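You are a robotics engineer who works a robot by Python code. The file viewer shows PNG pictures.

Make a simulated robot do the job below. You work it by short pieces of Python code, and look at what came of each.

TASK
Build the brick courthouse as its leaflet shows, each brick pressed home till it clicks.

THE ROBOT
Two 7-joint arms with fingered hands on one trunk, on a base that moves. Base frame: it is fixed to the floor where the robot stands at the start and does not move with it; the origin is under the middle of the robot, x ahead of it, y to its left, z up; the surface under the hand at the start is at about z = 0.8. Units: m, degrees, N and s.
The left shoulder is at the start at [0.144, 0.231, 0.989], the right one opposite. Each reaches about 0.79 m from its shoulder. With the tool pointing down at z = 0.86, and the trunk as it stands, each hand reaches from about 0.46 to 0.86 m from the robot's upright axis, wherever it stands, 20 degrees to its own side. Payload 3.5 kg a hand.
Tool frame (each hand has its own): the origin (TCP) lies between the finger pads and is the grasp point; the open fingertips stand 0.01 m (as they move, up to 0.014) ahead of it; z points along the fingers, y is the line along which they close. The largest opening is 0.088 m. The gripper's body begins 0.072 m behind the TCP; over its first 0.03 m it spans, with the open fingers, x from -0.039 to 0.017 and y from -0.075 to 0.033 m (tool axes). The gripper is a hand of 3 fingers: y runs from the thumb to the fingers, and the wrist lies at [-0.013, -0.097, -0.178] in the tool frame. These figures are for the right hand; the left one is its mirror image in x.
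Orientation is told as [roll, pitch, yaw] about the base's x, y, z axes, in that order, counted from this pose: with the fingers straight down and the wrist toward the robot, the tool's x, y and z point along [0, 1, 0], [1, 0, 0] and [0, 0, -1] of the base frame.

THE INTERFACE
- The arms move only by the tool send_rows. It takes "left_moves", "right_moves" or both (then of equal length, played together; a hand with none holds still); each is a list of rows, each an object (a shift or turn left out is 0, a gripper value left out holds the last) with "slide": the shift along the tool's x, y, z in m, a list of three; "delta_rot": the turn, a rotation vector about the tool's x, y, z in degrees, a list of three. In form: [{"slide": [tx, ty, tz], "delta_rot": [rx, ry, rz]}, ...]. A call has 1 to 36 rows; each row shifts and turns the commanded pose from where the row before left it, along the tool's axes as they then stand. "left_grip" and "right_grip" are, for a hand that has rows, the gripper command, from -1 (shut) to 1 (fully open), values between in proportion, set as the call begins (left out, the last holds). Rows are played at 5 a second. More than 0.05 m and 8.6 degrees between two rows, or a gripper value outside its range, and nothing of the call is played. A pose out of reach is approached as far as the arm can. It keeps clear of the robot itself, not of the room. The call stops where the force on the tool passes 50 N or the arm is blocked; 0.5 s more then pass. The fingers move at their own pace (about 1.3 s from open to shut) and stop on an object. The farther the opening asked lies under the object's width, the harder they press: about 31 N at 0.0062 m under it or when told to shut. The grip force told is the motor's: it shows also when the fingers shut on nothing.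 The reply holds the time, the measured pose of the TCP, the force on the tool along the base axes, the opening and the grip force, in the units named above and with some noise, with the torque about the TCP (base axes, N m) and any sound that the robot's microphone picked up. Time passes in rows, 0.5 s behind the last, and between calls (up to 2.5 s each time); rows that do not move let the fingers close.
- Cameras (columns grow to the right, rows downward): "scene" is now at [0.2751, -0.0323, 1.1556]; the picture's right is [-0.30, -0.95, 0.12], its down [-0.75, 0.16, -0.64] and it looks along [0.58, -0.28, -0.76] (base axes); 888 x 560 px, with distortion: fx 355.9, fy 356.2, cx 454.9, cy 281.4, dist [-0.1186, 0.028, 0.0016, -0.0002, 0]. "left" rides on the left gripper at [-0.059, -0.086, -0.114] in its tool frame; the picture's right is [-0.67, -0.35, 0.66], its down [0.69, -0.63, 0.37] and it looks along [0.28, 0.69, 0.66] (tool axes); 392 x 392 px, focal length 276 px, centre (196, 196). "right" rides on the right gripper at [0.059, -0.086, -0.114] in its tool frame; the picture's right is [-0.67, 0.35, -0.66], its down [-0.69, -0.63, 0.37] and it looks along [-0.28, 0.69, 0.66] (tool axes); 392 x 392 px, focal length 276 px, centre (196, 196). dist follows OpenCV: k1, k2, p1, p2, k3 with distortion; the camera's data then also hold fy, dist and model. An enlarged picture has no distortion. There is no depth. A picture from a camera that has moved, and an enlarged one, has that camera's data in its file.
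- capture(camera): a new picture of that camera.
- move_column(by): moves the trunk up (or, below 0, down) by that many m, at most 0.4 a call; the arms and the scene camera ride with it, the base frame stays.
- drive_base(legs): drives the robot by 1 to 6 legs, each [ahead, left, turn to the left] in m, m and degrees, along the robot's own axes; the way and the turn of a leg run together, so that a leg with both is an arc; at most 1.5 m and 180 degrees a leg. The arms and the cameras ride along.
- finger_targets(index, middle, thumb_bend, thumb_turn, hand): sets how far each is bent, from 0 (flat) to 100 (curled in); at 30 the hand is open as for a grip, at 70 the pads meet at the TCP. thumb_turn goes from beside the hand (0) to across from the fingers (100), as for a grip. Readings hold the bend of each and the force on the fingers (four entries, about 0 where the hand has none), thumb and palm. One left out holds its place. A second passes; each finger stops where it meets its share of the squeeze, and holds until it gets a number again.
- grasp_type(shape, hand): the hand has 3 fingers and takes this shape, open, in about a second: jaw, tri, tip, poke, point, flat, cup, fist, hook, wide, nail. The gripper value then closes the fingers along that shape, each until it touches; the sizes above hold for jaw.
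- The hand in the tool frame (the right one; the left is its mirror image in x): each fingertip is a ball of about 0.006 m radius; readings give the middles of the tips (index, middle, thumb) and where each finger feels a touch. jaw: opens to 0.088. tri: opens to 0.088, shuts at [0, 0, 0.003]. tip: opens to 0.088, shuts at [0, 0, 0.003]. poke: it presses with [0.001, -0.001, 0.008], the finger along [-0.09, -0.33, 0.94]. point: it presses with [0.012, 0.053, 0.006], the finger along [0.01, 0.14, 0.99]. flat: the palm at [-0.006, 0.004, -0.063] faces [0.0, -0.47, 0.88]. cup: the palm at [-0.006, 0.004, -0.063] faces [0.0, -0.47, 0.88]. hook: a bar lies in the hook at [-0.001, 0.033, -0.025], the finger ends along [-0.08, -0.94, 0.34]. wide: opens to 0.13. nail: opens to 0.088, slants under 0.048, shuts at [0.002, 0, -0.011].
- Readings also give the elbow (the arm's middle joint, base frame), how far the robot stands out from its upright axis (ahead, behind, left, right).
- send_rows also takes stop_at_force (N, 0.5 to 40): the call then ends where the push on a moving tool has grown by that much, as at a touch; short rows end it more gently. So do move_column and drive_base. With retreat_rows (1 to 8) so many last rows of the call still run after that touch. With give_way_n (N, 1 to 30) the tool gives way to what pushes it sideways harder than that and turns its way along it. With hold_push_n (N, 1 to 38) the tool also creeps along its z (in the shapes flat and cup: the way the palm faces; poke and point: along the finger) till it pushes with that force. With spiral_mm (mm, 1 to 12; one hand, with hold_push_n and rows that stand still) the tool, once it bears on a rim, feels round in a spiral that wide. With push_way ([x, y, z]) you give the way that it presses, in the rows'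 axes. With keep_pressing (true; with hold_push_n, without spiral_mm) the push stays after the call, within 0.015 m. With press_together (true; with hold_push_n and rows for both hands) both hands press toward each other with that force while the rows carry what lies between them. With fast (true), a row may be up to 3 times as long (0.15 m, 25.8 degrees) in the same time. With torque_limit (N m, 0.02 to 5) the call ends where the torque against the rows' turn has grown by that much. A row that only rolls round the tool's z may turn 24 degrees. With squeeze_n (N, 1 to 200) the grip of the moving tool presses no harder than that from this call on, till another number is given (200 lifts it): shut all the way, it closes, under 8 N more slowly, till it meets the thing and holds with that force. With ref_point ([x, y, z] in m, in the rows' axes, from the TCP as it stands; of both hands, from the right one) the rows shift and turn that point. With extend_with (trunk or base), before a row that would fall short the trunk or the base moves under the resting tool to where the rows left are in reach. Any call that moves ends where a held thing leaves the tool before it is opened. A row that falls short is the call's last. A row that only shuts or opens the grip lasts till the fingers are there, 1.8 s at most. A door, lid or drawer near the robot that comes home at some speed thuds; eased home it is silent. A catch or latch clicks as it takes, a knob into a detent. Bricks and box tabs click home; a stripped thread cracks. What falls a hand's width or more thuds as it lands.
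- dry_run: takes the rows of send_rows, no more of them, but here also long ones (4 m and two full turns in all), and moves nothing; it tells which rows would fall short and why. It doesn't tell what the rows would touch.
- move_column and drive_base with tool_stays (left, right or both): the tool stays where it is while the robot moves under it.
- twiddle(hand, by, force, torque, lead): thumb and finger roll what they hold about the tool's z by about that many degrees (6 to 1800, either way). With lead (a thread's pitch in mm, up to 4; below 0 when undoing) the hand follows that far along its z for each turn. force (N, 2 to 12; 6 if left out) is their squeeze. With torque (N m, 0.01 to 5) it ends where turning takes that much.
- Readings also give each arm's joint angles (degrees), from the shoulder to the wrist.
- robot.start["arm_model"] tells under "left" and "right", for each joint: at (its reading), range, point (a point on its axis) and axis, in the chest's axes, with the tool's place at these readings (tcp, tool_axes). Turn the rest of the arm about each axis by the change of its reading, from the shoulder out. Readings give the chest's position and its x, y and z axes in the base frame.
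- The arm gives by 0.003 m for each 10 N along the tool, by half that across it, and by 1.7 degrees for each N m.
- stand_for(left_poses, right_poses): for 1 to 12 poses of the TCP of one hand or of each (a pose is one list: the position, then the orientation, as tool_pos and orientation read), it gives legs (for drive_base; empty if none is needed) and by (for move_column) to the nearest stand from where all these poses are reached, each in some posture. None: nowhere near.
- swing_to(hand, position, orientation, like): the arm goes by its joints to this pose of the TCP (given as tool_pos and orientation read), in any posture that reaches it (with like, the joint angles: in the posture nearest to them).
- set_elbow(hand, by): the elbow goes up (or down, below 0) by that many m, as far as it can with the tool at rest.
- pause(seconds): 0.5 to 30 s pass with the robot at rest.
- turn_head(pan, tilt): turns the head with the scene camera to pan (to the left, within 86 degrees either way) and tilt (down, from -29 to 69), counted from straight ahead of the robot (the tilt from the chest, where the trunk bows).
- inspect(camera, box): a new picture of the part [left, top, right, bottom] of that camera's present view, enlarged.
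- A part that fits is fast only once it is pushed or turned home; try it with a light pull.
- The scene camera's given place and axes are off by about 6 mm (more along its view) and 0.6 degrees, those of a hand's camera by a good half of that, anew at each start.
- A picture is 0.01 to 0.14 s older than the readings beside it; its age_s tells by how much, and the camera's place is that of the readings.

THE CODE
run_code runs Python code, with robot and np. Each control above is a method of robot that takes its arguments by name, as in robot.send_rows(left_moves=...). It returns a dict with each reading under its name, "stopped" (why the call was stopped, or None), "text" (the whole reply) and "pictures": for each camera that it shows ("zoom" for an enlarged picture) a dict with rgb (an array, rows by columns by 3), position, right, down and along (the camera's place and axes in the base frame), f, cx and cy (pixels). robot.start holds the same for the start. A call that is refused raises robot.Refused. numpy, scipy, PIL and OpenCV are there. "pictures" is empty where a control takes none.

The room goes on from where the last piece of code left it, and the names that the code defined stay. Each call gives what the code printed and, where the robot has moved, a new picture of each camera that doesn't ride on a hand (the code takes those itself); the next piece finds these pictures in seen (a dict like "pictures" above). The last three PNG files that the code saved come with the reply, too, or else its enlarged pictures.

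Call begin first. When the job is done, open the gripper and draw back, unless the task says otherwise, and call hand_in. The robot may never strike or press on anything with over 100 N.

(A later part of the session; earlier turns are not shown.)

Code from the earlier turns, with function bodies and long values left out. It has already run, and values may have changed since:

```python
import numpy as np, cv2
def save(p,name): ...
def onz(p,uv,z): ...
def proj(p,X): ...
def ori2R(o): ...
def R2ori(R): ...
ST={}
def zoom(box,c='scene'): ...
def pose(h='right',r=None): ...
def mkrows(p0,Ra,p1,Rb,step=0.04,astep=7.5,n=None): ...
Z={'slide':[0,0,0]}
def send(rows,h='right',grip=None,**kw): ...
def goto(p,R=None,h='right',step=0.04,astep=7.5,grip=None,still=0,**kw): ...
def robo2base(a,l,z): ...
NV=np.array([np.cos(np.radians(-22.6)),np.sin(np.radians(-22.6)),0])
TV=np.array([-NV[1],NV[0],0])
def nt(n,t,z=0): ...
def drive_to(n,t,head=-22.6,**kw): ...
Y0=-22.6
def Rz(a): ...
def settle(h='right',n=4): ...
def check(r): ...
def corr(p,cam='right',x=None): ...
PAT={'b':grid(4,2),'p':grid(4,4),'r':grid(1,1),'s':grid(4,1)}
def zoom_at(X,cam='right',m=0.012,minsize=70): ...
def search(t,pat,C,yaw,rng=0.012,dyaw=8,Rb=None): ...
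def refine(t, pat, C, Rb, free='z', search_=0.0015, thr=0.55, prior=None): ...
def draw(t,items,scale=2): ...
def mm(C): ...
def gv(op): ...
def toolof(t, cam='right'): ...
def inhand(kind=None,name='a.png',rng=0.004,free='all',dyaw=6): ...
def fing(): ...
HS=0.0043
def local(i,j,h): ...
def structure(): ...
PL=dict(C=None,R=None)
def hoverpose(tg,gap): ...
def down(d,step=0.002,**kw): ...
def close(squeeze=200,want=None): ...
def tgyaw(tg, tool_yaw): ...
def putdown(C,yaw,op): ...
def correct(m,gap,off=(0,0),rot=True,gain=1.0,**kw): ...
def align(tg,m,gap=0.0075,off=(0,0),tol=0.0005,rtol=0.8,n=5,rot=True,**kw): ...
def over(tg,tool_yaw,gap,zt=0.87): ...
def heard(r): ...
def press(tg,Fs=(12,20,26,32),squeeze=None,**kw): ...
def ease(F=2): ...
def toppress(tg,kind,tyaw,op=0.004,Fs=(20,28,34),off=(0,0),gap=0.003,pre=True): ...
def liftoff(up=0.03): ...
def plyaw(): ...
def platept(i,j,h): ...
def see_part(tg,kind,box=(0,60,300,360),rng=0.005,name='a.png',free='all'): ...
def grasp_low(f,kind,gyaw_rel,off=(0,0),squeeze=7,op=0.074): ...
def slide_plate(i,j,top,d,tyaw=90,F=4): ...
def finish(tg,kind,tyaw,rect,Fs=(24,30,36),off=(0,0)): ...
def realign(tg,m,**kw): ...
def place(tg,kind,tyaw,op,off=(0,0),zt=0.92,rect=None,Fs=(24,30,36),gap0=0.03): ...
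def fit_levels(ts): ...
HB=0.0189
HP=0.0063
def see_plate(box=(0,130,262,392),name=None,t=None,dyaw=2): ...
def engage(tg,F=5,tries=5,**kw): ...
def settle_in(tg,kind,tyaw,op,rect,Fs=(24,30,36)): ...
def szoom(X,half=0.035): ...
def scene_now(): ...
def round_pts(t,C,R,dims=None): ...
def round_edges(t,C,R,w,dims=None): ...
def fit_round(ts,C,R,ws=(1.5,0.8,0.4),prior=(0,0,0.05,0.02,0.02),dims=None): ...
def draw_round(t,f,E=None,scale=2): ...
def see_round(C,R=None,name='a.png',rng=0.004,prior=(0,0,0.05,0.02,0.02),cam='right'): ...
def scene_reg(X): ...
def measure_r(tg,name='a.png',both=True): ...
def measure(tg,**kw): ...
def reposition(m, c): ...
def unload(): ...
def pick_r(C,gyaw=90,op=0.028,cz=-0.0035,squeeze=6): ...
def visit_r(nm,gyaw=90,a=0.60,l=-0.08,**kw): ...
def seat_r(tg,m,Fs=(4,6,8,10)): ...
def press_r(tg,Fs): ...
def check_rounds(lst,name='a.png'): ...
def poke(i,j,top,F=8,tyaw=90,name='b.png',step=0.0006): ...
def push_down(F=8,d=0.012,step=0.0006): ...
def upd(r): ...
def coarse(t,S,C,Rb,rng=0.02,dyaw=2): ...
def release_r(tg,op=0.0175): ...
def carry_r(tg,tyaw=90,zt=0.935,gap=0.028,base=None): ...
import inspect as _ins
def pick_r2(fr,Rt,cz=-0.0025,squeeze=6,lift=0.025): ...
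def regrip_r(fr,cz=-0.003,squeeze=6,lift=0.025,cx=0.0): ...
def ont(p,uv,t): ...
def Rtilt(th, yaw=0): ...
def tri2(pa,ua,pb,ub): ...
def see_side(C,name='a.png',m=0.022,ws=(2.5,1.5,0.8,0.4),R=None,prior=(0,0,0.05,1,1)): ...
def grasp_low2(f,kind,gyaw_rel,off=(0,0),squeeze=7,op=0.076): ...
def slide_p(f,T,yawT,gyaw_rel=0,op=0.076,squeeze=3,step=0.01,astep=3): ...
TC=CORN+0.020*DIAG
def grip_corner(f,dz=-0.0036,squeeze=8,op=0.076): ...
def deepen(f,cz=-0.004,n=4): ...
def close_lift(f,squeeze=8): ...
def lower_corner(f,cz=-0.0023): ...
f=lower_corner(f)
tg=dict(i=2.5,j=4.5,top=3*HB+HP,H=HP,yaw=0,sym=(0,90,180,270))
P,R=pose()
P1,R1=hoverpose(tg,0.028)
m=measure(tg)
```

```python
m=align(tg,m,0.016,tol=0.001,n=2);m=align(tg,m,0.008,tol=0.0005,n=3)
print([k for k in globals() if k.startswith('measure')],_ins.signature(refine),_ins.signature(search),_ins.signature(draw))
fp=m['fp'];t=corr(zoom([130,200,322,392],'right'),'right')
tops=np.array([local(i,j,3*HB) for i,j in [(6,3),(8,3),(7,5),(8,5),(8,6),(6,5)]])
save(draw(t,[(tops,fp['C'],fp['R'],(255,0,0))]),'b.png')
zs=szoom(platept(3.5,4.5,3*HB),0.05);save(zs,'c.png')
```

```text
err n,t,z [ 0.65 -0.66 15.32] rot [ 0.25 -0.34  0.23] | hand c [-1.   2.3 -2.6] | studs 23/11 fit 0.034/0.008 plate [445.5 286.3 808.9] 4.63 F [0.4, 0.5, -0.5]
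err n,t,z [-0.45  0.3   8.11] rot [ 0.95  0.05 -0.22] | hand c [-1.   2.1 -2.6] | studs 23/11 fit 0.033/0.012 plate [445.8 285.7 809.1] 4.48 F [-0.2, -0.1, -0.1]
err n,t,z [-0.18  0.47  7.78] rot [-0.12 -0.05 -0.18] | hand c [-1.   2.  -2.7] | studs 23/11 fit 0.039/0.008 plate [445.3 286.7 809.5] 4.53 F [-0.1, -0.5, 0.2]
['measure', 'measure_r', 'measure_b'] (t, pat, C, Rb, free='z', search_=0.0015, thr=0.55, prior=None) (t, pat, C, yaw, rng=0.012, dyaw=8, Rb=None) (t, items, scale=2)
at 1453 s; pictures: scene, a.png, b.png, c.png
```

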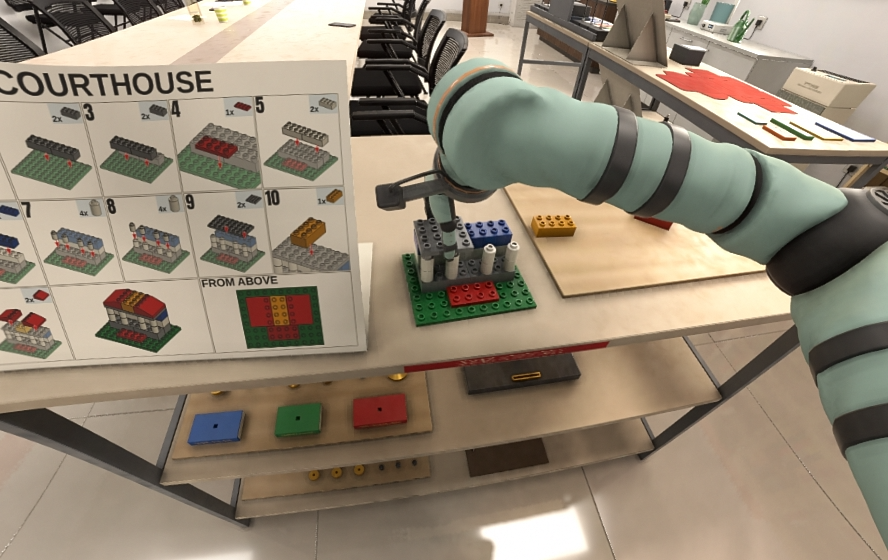

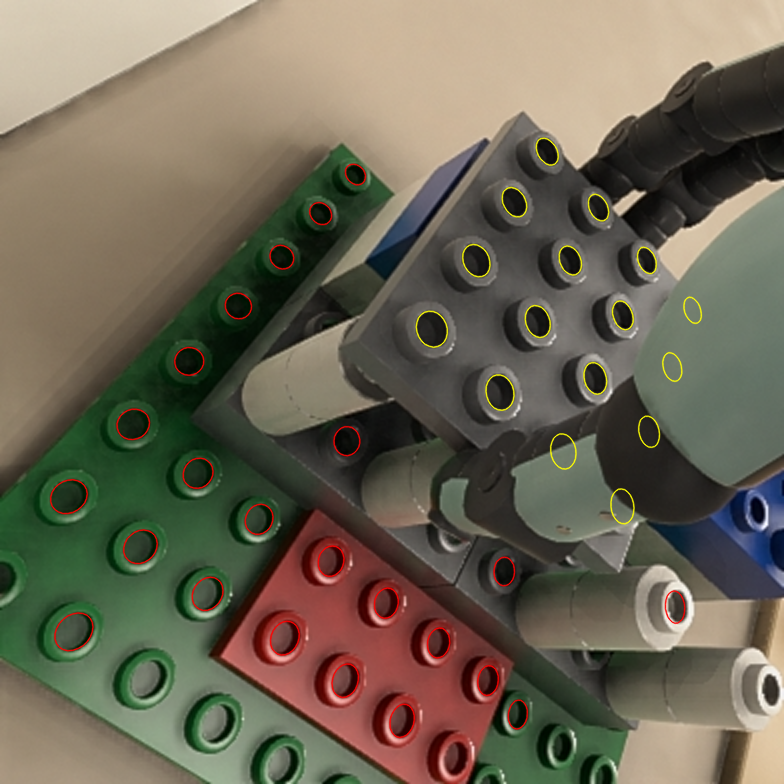

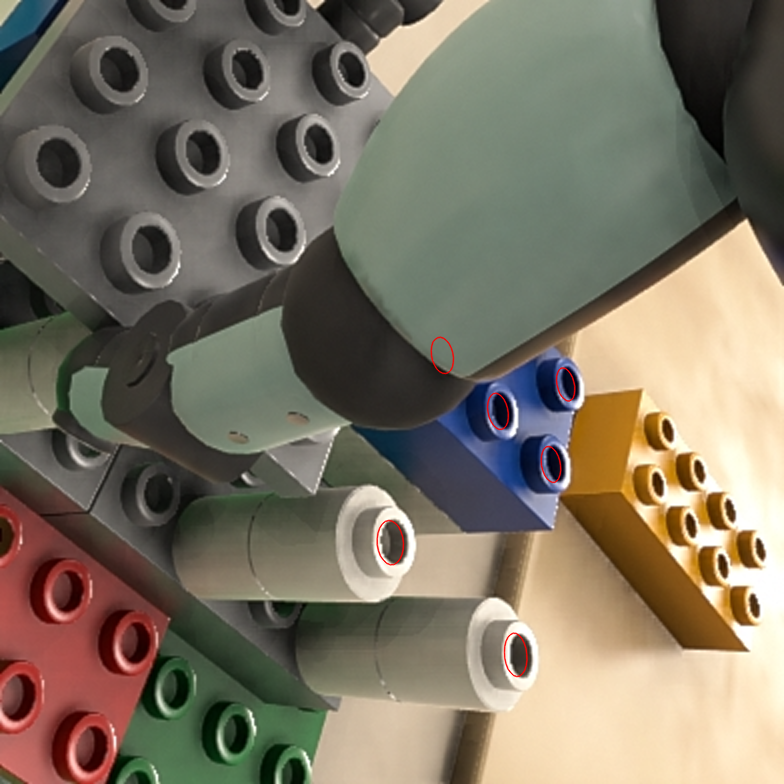

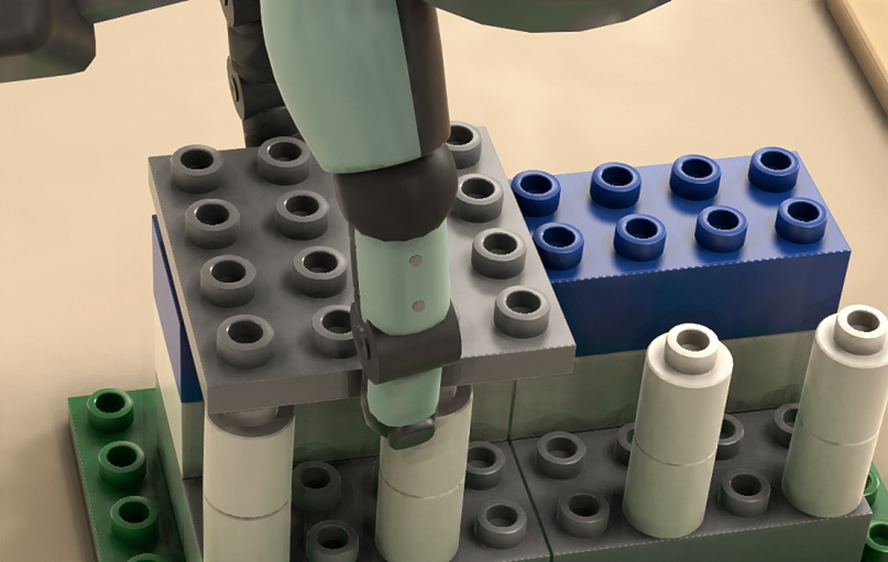

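```python
m=align(tg,m,0.006,tol=0.0003,rot=False,n=6)
r=down(0.005,0.001,stop_at_force=1.5);print('touch',r['stopped'] is not None,r['right_ft_force'],heard(r));settle();m=measure(tg);fing()
```

```text
err n,t,z [-0.32 -1.1   6.29] rot [-2.12 -0.13  1.12] | hand c [-1.1  2.1 -2.9] | studs 23/11 fit 0.039/0.006 plate [446.2 287.2 807. ] 4.55 F [0.1, -0.5, 1.0]
err n,t,z [-0.08  1.05  6.4 ] rot [-1.95 -0.35  0.23] | hand c [-0.4  2.  -2.9] | studs 22/11 fit 0.033/0.015 plate [446.4 284.8 809.3] 4.54 F [0.2, 0.2, 0.7]
err n,t,z [-0.09  0.83  5.58] rot [-1.83 -0.46  0.2 ] | hand c [-0.5  2.  -2.9] | studs 22/11 fit 0.031/0.009 plate [445.2 285.8 808.9] 4.50 F [0.8, 0.1, -0.5]
err n,t,z [ 0.57 -0.68  6.05] rot [-1.54 -0.34 -0.11] | hand c [-0.6  2.  -2.9] | studs 23/11 fit 0.039/0.015 plate [445.8 286.1 809.4] 4.58 F [0.3, -0.1, -0.2]
err n,t,z [-0.43 -0.48  6.38] rot [-1.64 -0.32 -0.13] | hand c [-0.6  2.  -2.9] | studs 23/11 fit 0.043/0.013 plate [446.4 285.3 809.5] 4.55 F [0.2, -0.7, -0.2]
err n,t,z [-0.27  0.43  5.78] rot [-1.62 -0.33 -0.1 ] | hand c [-0.6  2.  -2.8] | studs 23/11 fit 0.048/0.011 plate [445.9 285.9 808.2] 4.56 F [0.0, -0.1, -0.5]
touch True [0.1, 0.2, 0.7] None
err n,t,z [-0.23 -0.1   4.53] rot [ 0.1  -0.27  0.05] | hand c [-1.   2.  -2.9] | studs 23/11 fit 0.044/0.009 plate [445.8 285.8 808.3] 4.34 F [-0.1, 0.4, 0.0]
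   tips [[8.5, 35.7, 2.3], [-8.5, 36.2, 3.1], [0.7, -36.4, 1.7]] forces [3.6, 2.6, 0.0, 0.0, 6.3, 0.0] open 0.0582 gf 6.1 ['right_touch: [[0.0078, 0.0316, 0.0033], [-0.0084, 0.0314, 0.0031], [-0.0009, -0.032, 0.0024]]']
at 1461 s; pictures: scene, a.png
```

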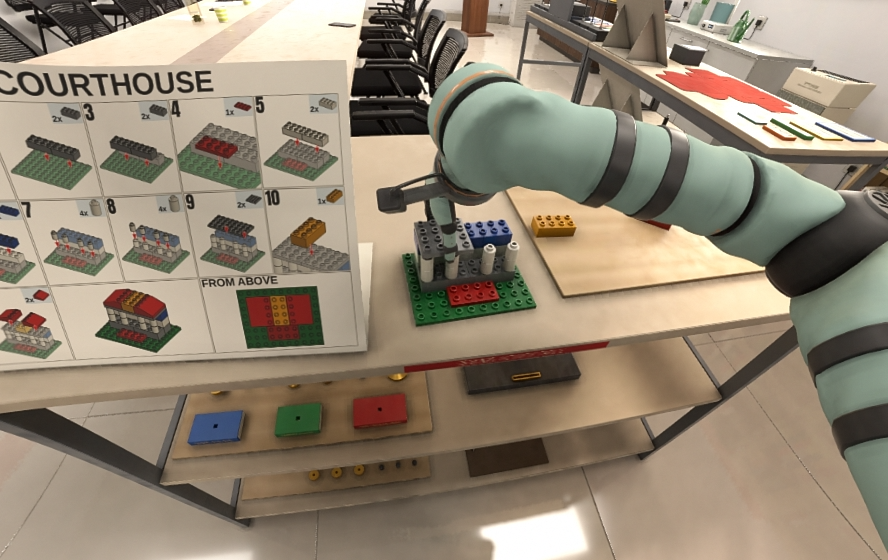

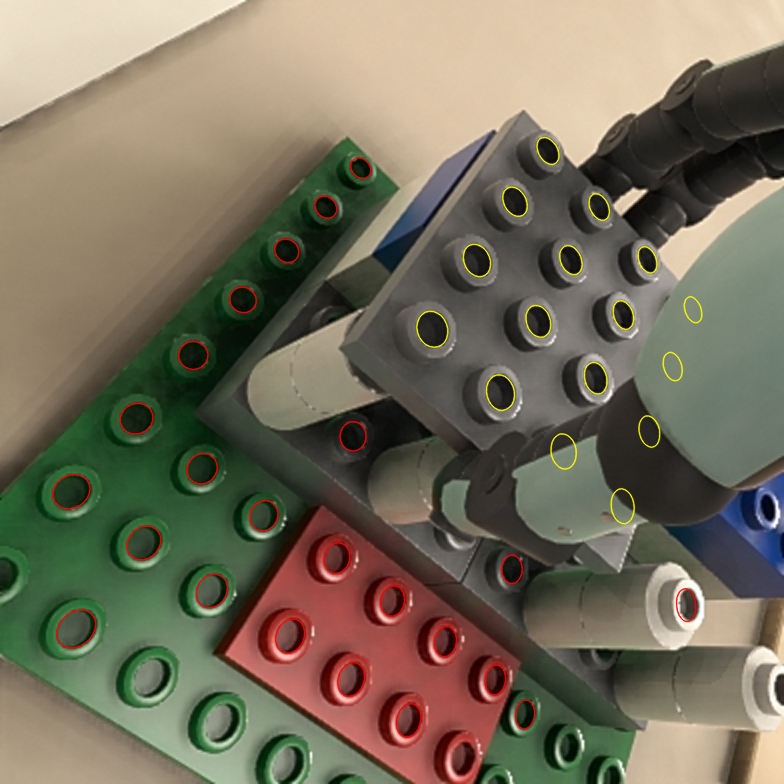

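```python
for F in (3,5):
    r=send([Z]*5,hold_push_n=F);print(F,r['right_mean force'],heard(r));m=measure(tg);fing()
    if m['e'][2]<0.0038 or np.abs(m['e'][:2]).max()>0.0008: break
zs=szoom(platept(3.5,4.5,3*HB),0.05);save(zs,'c.png')
```

```text
3 [0.38, -0.01, 2.55] None
err n,t,z [-0.18 -0.13  4.43] rot [-0.02 -0.2   0.02] | hand c [-1.3  2.1 -3.7] | studs 22/11 fit 0.050/0.008 plate [446.2 285.9 809.3] 4.48 F [0.1, -0.5, 2.8]
   tips [[6.9, 35.7, 2.8], [-8.5, 36.2, 3.1], [0.7, -36.4, 1.7]] forces [3.5, 2.9, 0.0, 0.0, 6.1, 0.0] open 0.0581 gf 5.8 ['right_touch: [[0.0067, 0.0322, 0.0033], [-0.0085, 0.032, 0.0024], [-0.0003, -0.0318, 0.0019]]']
5 [0.33, -0.21, 4.3] None
err n,t,z [-0.24 -0.08  4.27] rot [-0.08 -0.37  0.01] | hand c [-1.2  2.1 -4.1] | studs 23/11 fit 0.053/0.011 plate [447.7 286.6 808.7] 4.53 F [-0.1, 0.1, 5.7]
   tips [[6.9, 35.7, 2.8], [-8.5, 36.2, 3.1], [0.7, -36.4, 1.7]] forces [3.7, 3.0, 0.0, 0.0, 5.8, 0.0] open 0.0581 gf 6.2 ['right_touch: [[0.0075, 0.0324, 0.0028], [-0.0084, 0.0329, 0.0033], [-0.0003, -0.0329, 0.0022]]']
at 1464 s; pictures: scene, a.png, c.png
```

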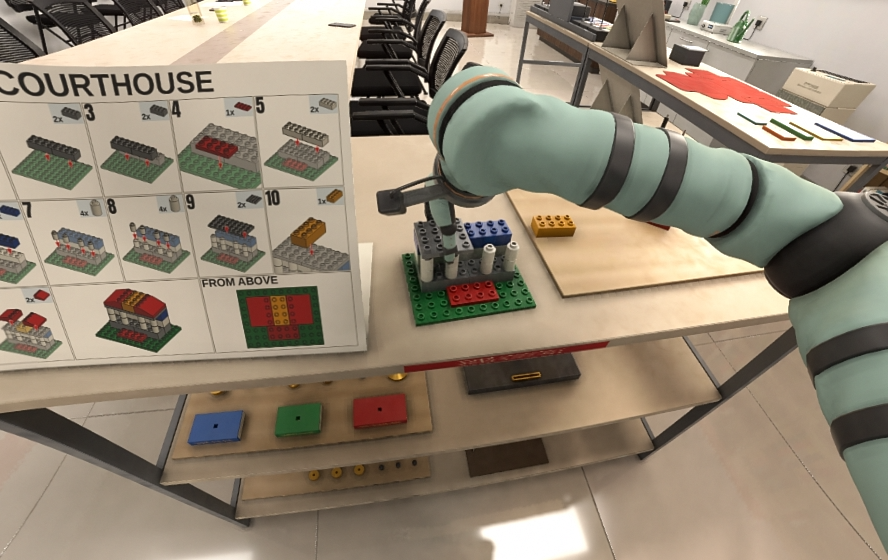

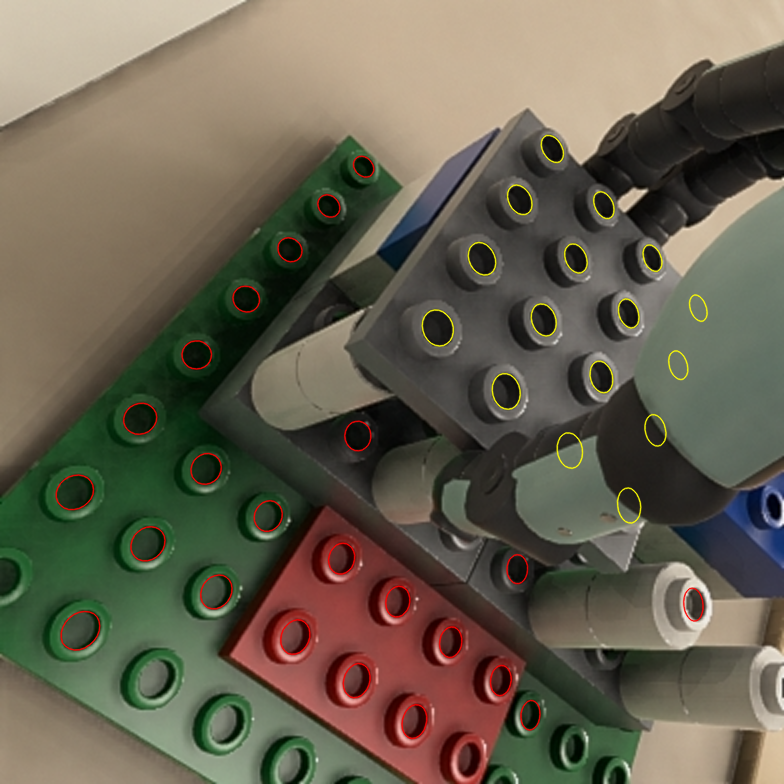

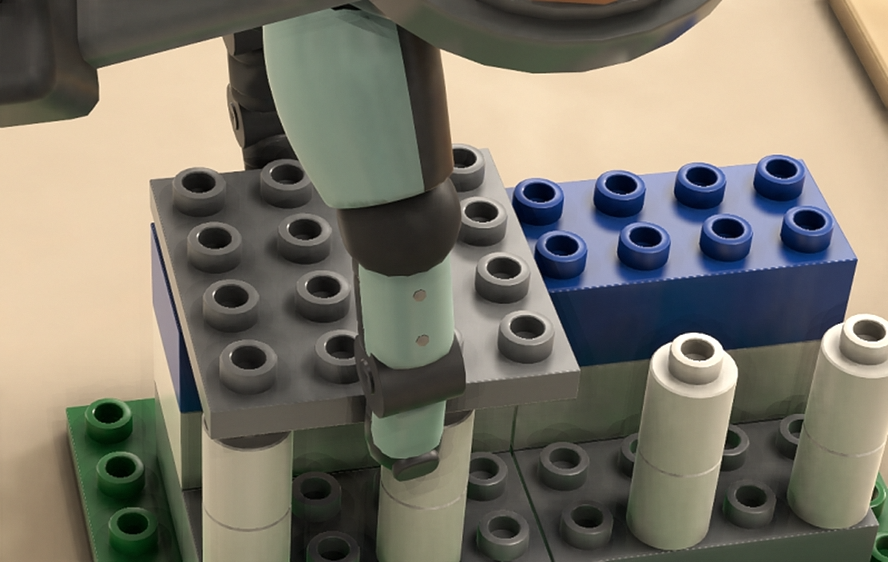

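```python
ease(1.5);m=measure(tg)
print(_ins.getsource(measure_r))
def scene_check(tg,kind,gap,ref,name='c.png',half=0.05,ctr=None):
    T0=platept(tg['i'],tg['j'],tg['top']);zs=szoom(T0 if ctr is None else ctr,half)
    S=np.array([local(i,j,h) for i,j,h in ref]);
    s,C1,R1=search(zs,S,PL['C'],0,0.005,2,Rb=PL['R']);fa=refine(zs,S,C1,R1,'xy')
    T=fa['C']+fa['R']@local(tg['i'],tg['j'],tg['top']+gap);RT=fa['R']@Rz(tg['yaw'])
    fb=refine(zs,PAT[kind],T,RT,'xy')
    e=fa['R'].T@(fb['C']-T);print('scene: err',(e*1000).round(2),'yaw',round((fb['yaw']-fa['yaw']-tg['yaw']+180)%360-180,2),len(fa['k']),len(fb['k']),round(fa['err'],3),round(fb['err'],3))
    save(draw(zs,[(S[fa['k']],fa['C'],fa['R'],(255,0,0)),(PAT[kind][fb['k']],fb['C'],fb['R'],(255,255,0))]),name);return e
ref=[(i,j,3*HB) for i in (5,6,7,8) for j in (5,6)]+[(6,3,3*HB),(8,3,3*HB)]
e=scene_check(tg,'p',0.0042,ref,ctr=platept(4.5,4.5,3*HB))
```

```text
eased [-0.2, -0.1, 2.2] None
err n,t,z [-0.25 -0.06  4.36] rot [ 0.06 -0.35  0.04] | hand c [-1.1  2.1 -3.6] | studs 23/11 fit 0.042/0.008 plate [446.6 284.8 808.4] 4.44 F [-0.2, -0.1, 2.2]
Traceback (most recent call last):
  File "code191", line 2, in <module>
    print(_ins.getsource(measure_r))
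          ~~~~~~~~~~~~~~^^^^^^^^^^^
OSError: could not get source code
at 1465 s; pictures: scene, a.png
```

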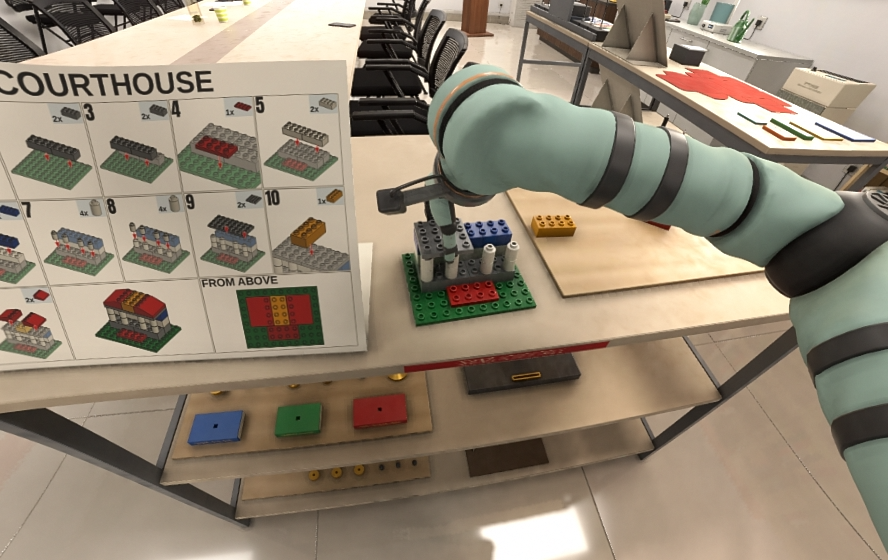

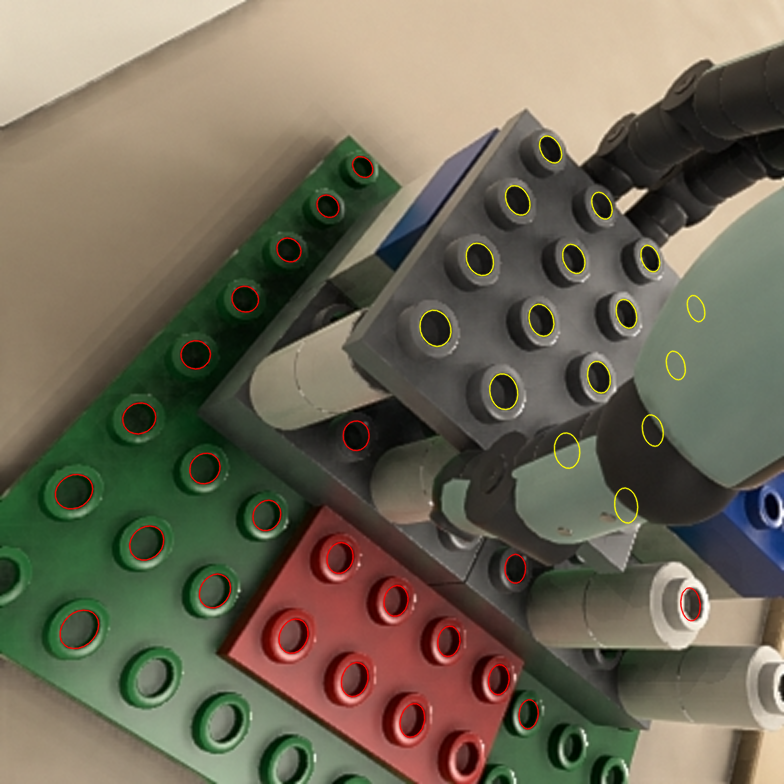

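```python
def scene_check(tg,kind,gap,ref,name='c.png',half=0.05,ctr=None,free='xy'):
    T0=platept(tg['i'],tg['j'],tg['top']);zs=szoom(T0 if ctr is None else ctr,half)
    S=np.array([local(i,j,h) for i,j,h in ref]);
    s,C1,R1=search(zs,S,PL['C'],0,0.005,2,Rb=PL['R']);fa=refine(zs,S,C1,R1,free)
    T=fa['C']+fa['R']@local(tg['i'],tg['j'],tg['top']+gap);RT=fa['R']@Rz(tg['yaw'])
    fb=refine(zs,PAT[kind],T,RT,'xy')
    e=fa['R'].T@(fb['C']-T);print('scene: err',(e*1000).round(2),'yaw',round((fb['yaw']-fa['yaw']-tg['yaw']+180)%360-180,2),len(fa['k']),len(fb['k']),round(fa['err'],3),round(fb['err'],3))
    save(draw(zs,[(S[fa['k']],fa['C'],fa['R'],(255,0,0)),(PAT[kind][fb['k']],fb['C'],fb['R'],(255,255,0))]),name);return e
ref=[(i,j,3*HB) for i in (5,6,7,8) for j in (5,6)]+[(6,3,3*HB),(8,3,3*HB)]
e=scene_check(tg,'p',0.0042,ref,ctr=platept(4.5,4.5,3*HB))
e=scene_check(tg,'p',0.0042,ref,ctr=platept(4.5,4.5,3*HB),free='z')
```

```text
Traceback (most recent call last):
  File "code192", line 10, in <module>
    e=scene_check(tg,'p',0.0042,ref,ctr=platept(4.5,4.5,3*HB))
  File "code192", line 5, in scene_check
    T=fa['C']+fa['R']@local(tg['i'],tg['j'],tg['top']+gap);RT=fa['R']@Rz(tg['yaw'])
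      ~~^^^^^
TypeError: 'NoneType' object is not subscriptable
at 1465 s; pictures: 2534_zoom.png
```

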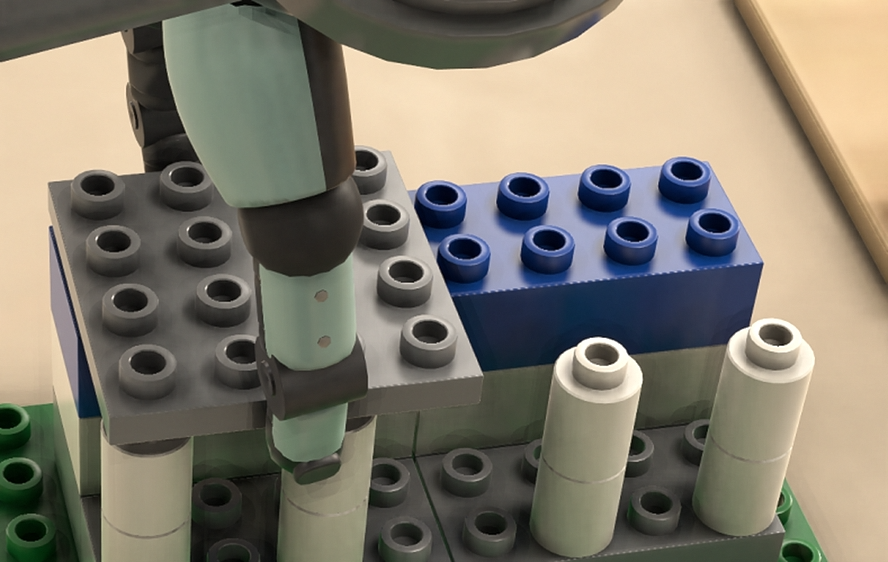

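```python
zs=szoom(platept(4.5,4.5,3*HB),0.05);X=platept(5,6,3*HB);print(proj(zs,X));Y=onz(zs,(438,194),X[2]);print((Y-X)*1000)
SOFF=Y-X
def scene_check(tg,kind,gap,ref,name='c.png',half=0.05,ctr=None,free='xy'):
    T0=platept(tg['i'],tg['j'],tg['top']);zs=szoom(T0 if ctr is None else ctr,half)
    S=np.array([local(i,j,h) for i,j,h in ref]);c0=S.mean(0);S=S-c0
    s,C1,R1=search(zs,S,PL['C']+PL['R']@c0+SOFF,0,0.004,2,Rb=PL['R']);fa=refine(zs,S,C1,R1,free)
    T=fa['C']+fa['R']@(local(tg['i'],tg['j'],tg['top']+gap)-c0);RT=fa['R']@Rz(tg['yaw'])
    fb=refine(zs,PAT[kind],T,RT,'xy')
    e=fa['R'].T@(fb['C']-T);print('scene: err',(e*1000).round(2),'yaw',round((fb['yaw']-fa['yaw']-tg['yaw']+180)%360-180,2),len(fa['k']),len(fb['k']),round(fa['err'],3),round(fb['err'],3))
    save(draw(zs,[(S[fa['k']],fa['C'],fa['R'],(255,0,0)),(PAT[kind][fb['k']],fb['C'],fb['R'],(255,255,0))]),name);return e
e=scene_check(tg,'p',0.0042,ref,ctr=platept(4.5,4.5,3*HB))
e=scene_check(tg,'p',0.0042,ref,ctr=platept(4.5,4.5,3*HB),free='z')
```

```text
[452.5904 196.1969]
[1.7887 2.0597 0.    ]
scene: err [-0.8   0.12 -0.  ] yaw -0.08 10 11 0.029 0.04
scene: err [-0.81  0.17 -0.  ] yaw -0.06 10 11 0.02 0.033
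at 1465 s; pictures: c.png
```

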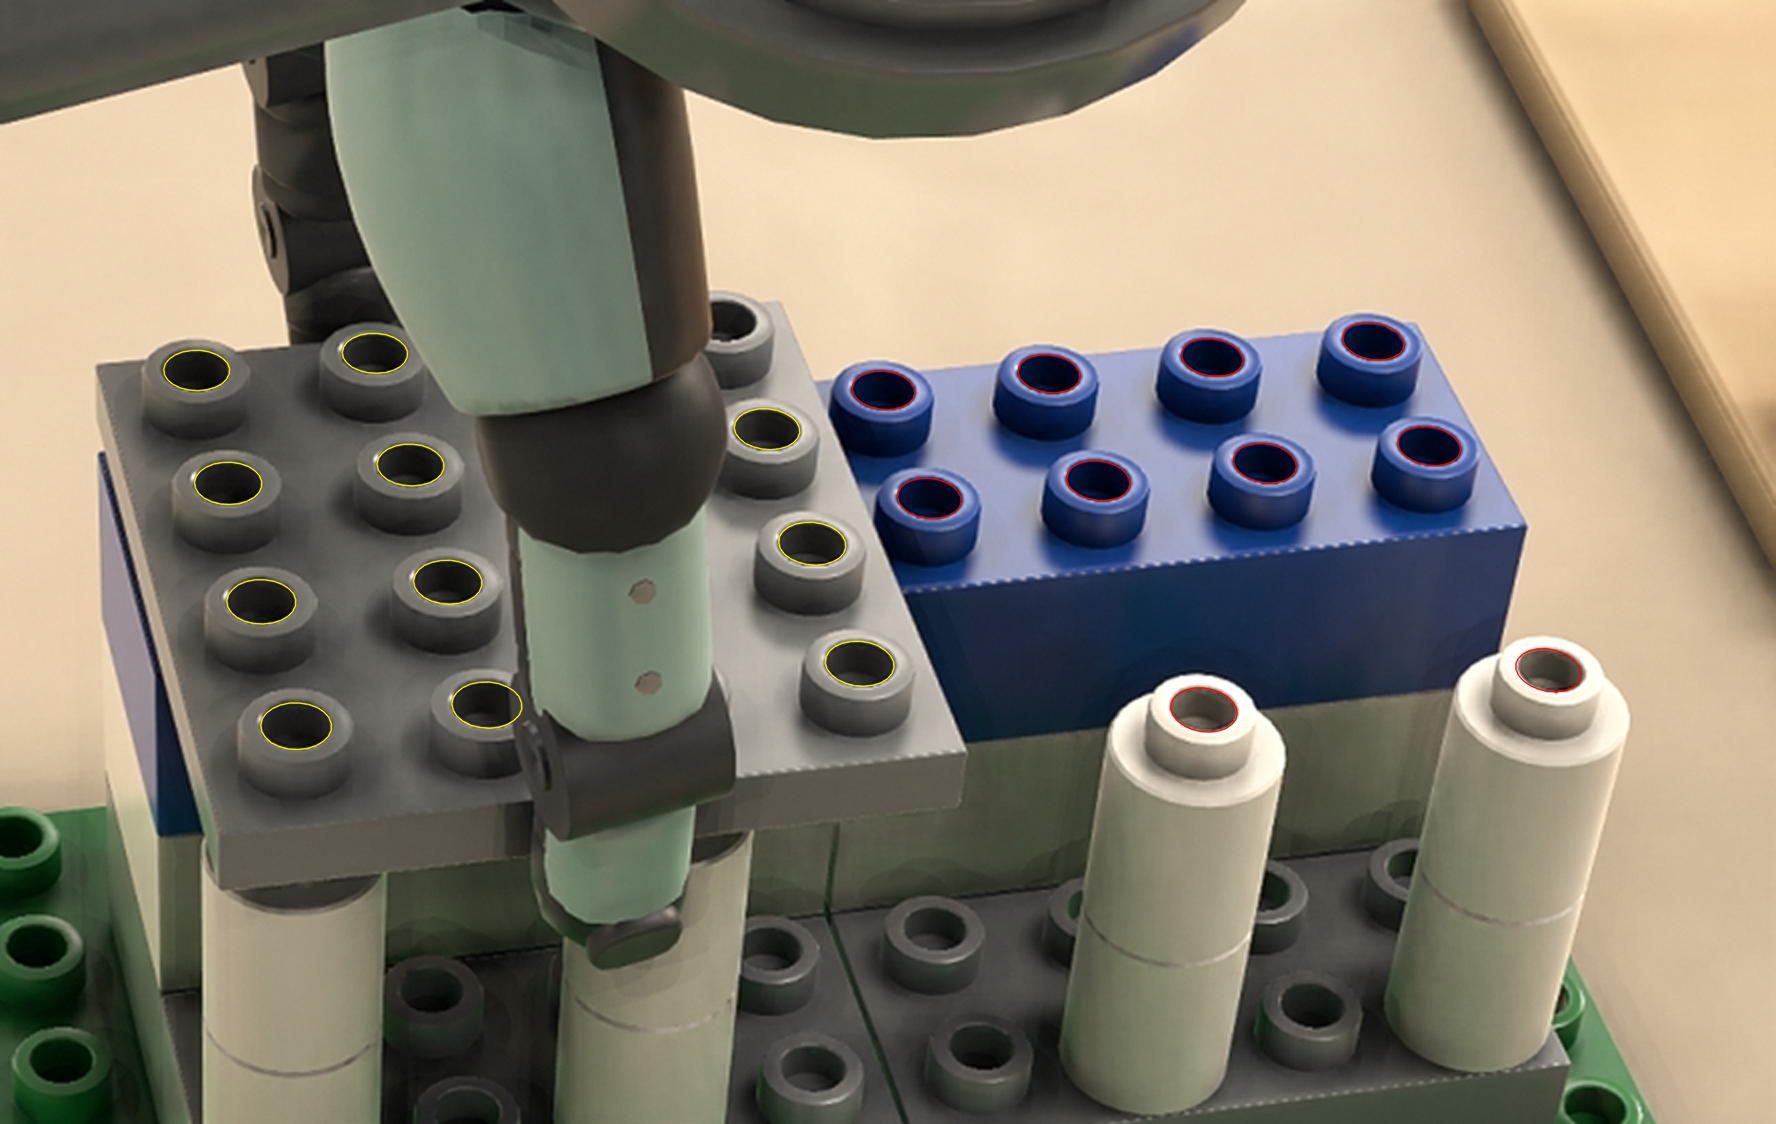

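```python
m=measure(tg);fp=m['fp']
def W(i,j,h): return fp['C']+fp['R']@local(i,j,h-HS)
e0=0.5-0.15/16
pts=[W(1-e0,6+e0,3*HB),W(1-e0,6+e0,2*HB),W(1-e0,5-e0,3*HB),W(1-e0,5-e0,2*HB),W(1-e0,6+e0,3*HB+0.0043),W(1-e0,6+e0,3*HB+0.0043+HP),W(1-e0,3-e0,3*HB+0.0043),W(1-e0,3-e0,3*HB+0.0043+HP)]
from PIL import Image,ImageDraw
ims=[]
for ctr in (pts[4],pts[6]):
    t=zoom_at(np.array([ctr]),'right',m=0.014,minsize=66);im=Image.fromarray(t['rgb']).resize((784,784),Image.BICUBIC);d=ImageDraw.Draw(im)
    for X in pts:
        u=(proj(t,X)+0.5)*2;d.ellipse([u[0]-2,u[1]-2,u[0]+2,u[1]+2],fill=(255,0,0))
    for v,cn in ((NV,(0,255,0)),(TV,(0,255,255))):
        u0=(proj(t,ctr)+0.5)*2;u1=(proj(t,ctr+0.001*v)+0.5)*2;d.line([*u0,*u1],fill=cn)
    ims.append(np.array(im))
Image.fromarray(np.hstack(ims)).save('b.png')
```

```text
err n,t,z [-0.22 -0.1   4.36] rot [ 0.01 -0.31  0.02] | hand c [-1.1  2.1 -3.6] | studs 23/11 fit 0.043/0.010 plate [446.6 284.8 808.4] 4.44 F [-0.2, -0.1, 2.2]
at 1465 s; pictures: a.png, b.png
```

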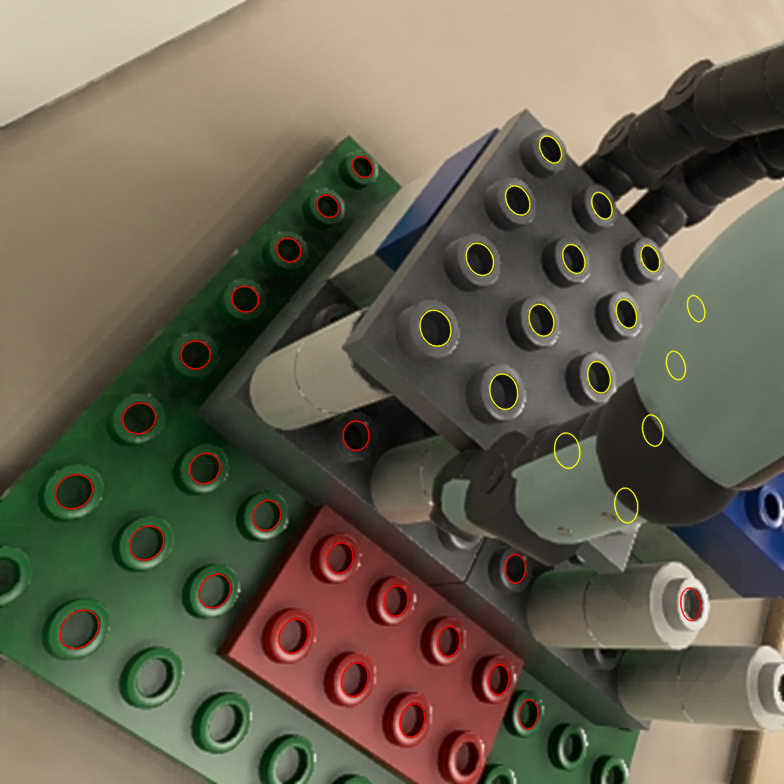

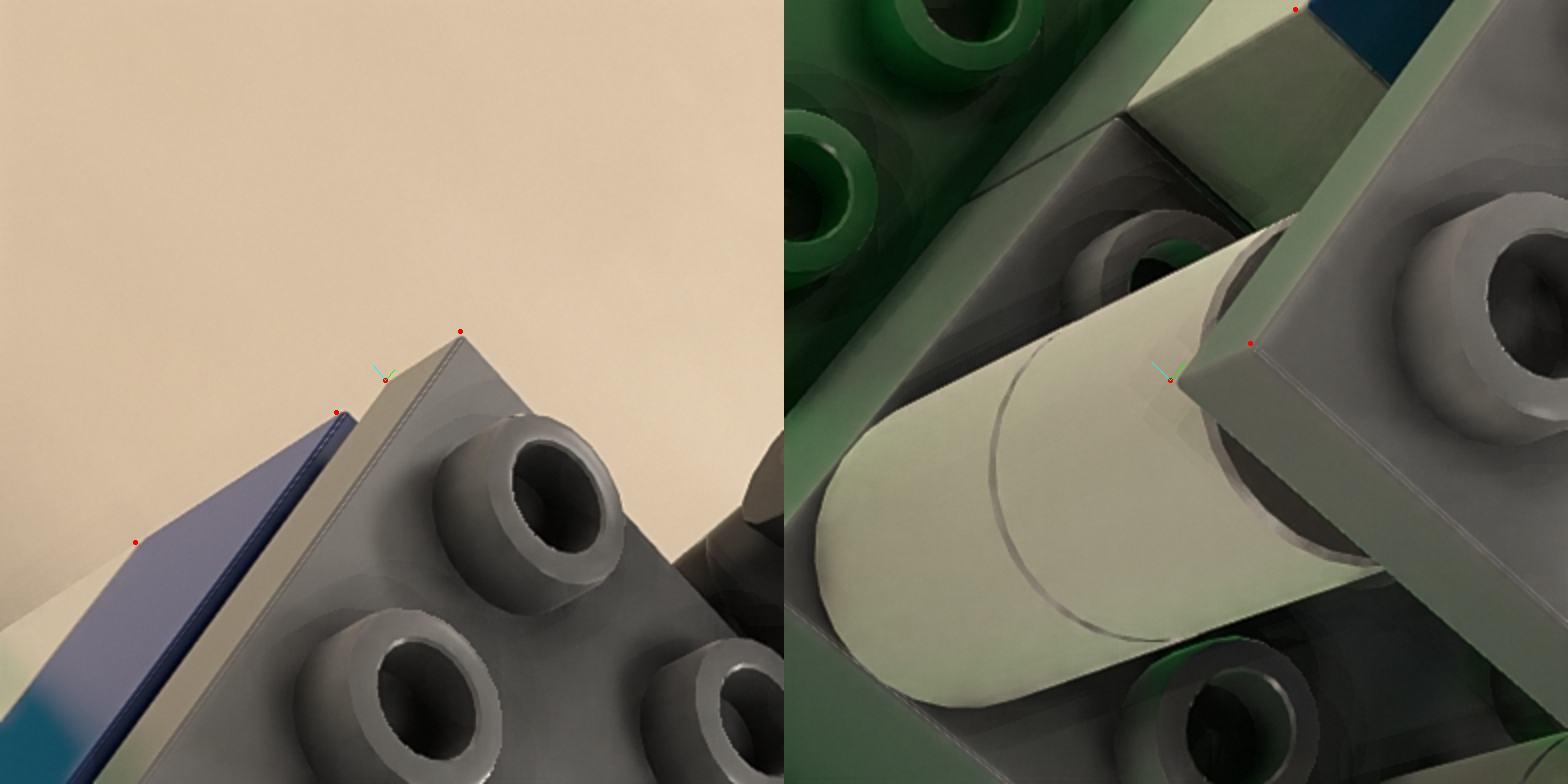

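```python
P,R=pose();v=PL['R'][:,0]
r=send(mkrows(P,R,P+0.0007*v,R,0.0004)+[Z]*4,hold_push_n=2.5);print(r['right_mean force'],heard(r));m=measure(tg)
r=send([Z]*5,hold_push_n=4.5);print(r['right_mean force'],heard(r));m=measure(tg)
e=scene_check(tg,'p',0.0042,ref,ctr=platept(4.5,4.5,3*HB),name=None) if False else None
```

```text
[1.02, -0.04, 1.93] None
err n,t,z [-0.17 -0.14  4.26] rot [ 0.03 -0.39  0.03] | hand c [-1.2  2.2 -3.5] | studs 23/11 fit 0.046/0.009 plate [446.6 284.8 808.5] 4.44 F [1.0, 0.0, 2.9]
[0.81, -0.33, 3.62] None
err n,t,z [-0.13 -0.09  4.34] rot [-0.01 -0.19 -0.04] | hand c [-1.2  2.3 -4.4] | studs 22/11 fit 0.042/0.008 plate [446.  285.9 808.5] 4.54 F [1.5, -1.2, 5.0]
at 1468 s; pictures: scene, a.png
```

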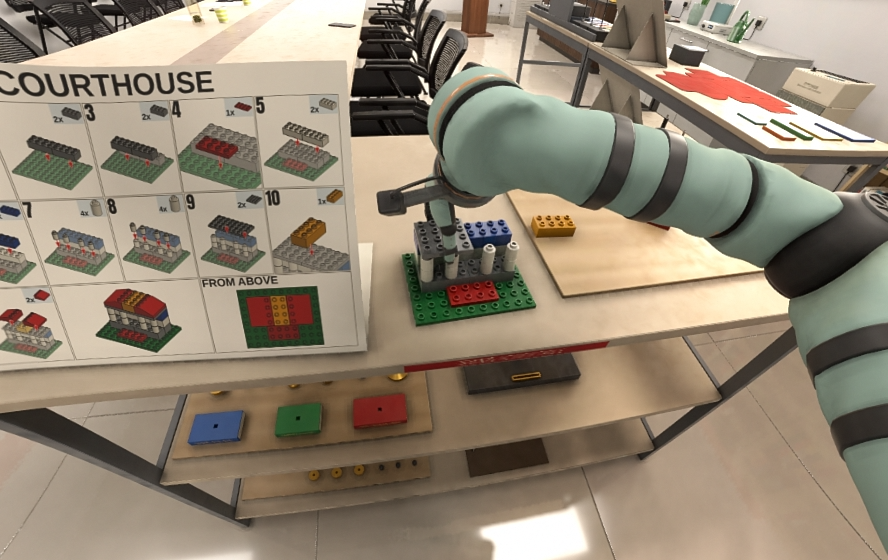

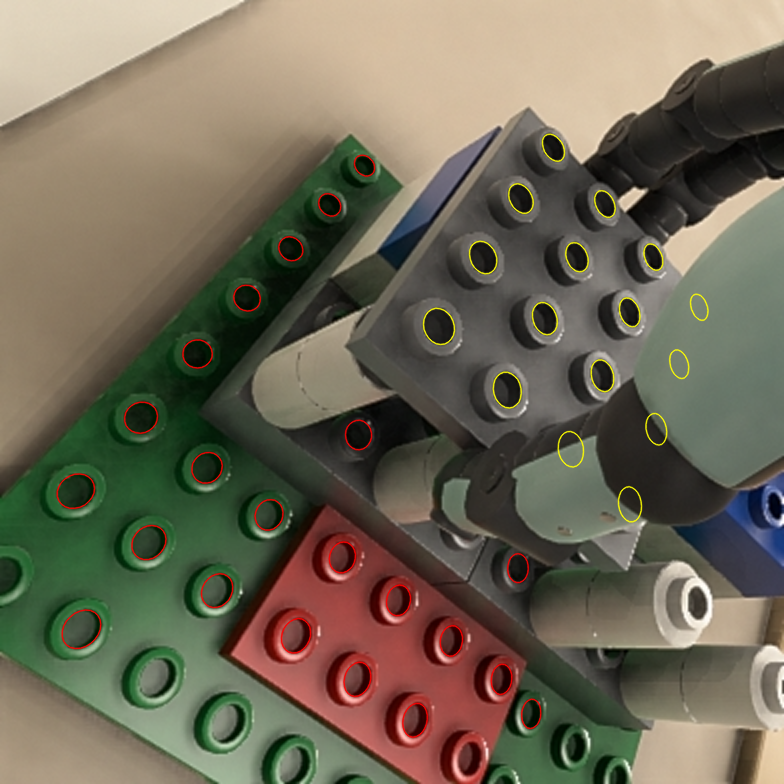

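```python
ease(1);r=send([Z]*3,grip=-1,squeeze_n=1);r=send([Z]*2,grip=gv(0.066));r=send([Z]*2,grip=gv(0.074));upd(robot.pause(seconds=0.5));fing();print(ST['right_ft_force'])
P,R=pose();r=check(send(mkrows(P,R,P+[0,0,0.014],R,0.003),stop_at_force=3));check(goto(P+[0,0,0.025]));settle()
v=see_part(dict(tg,top=tg['top']+0.004),'p',box=(0,130,262,392))
e=scene_check(tg,'p',0.004,ref,ctr=platept(4.5,4.5,3*HB))
```

```text
eased [1.3, -0.2, 0.0] None
   tips [[7.9, 43.1, 3.9], [-7.8, 43.2, 3.2], [0.9, -43.9, 1.9]] forces [0.1, 0.1, 0.0, 0.1, 0.0, 0.1] open 0.0712 gf 0.1 []
[-0.3, 0.1, 0.6]
part err [-0.02 -0.36 -0.09] rot [ 0.22 -0.26  0.04] studs 22/14 fit 0.033/0.010 plate [447.1 286.3 808.8] 4.55 tcp rel [-1.8  0.1 23.1] F [-0.7, -0.5, -0.2]
scene: err [-0.52  0.06  0.  ] yaw -0.01 10 10 0.02 0.027
at 1475 s; pictures: scene, a.png, c.png
```

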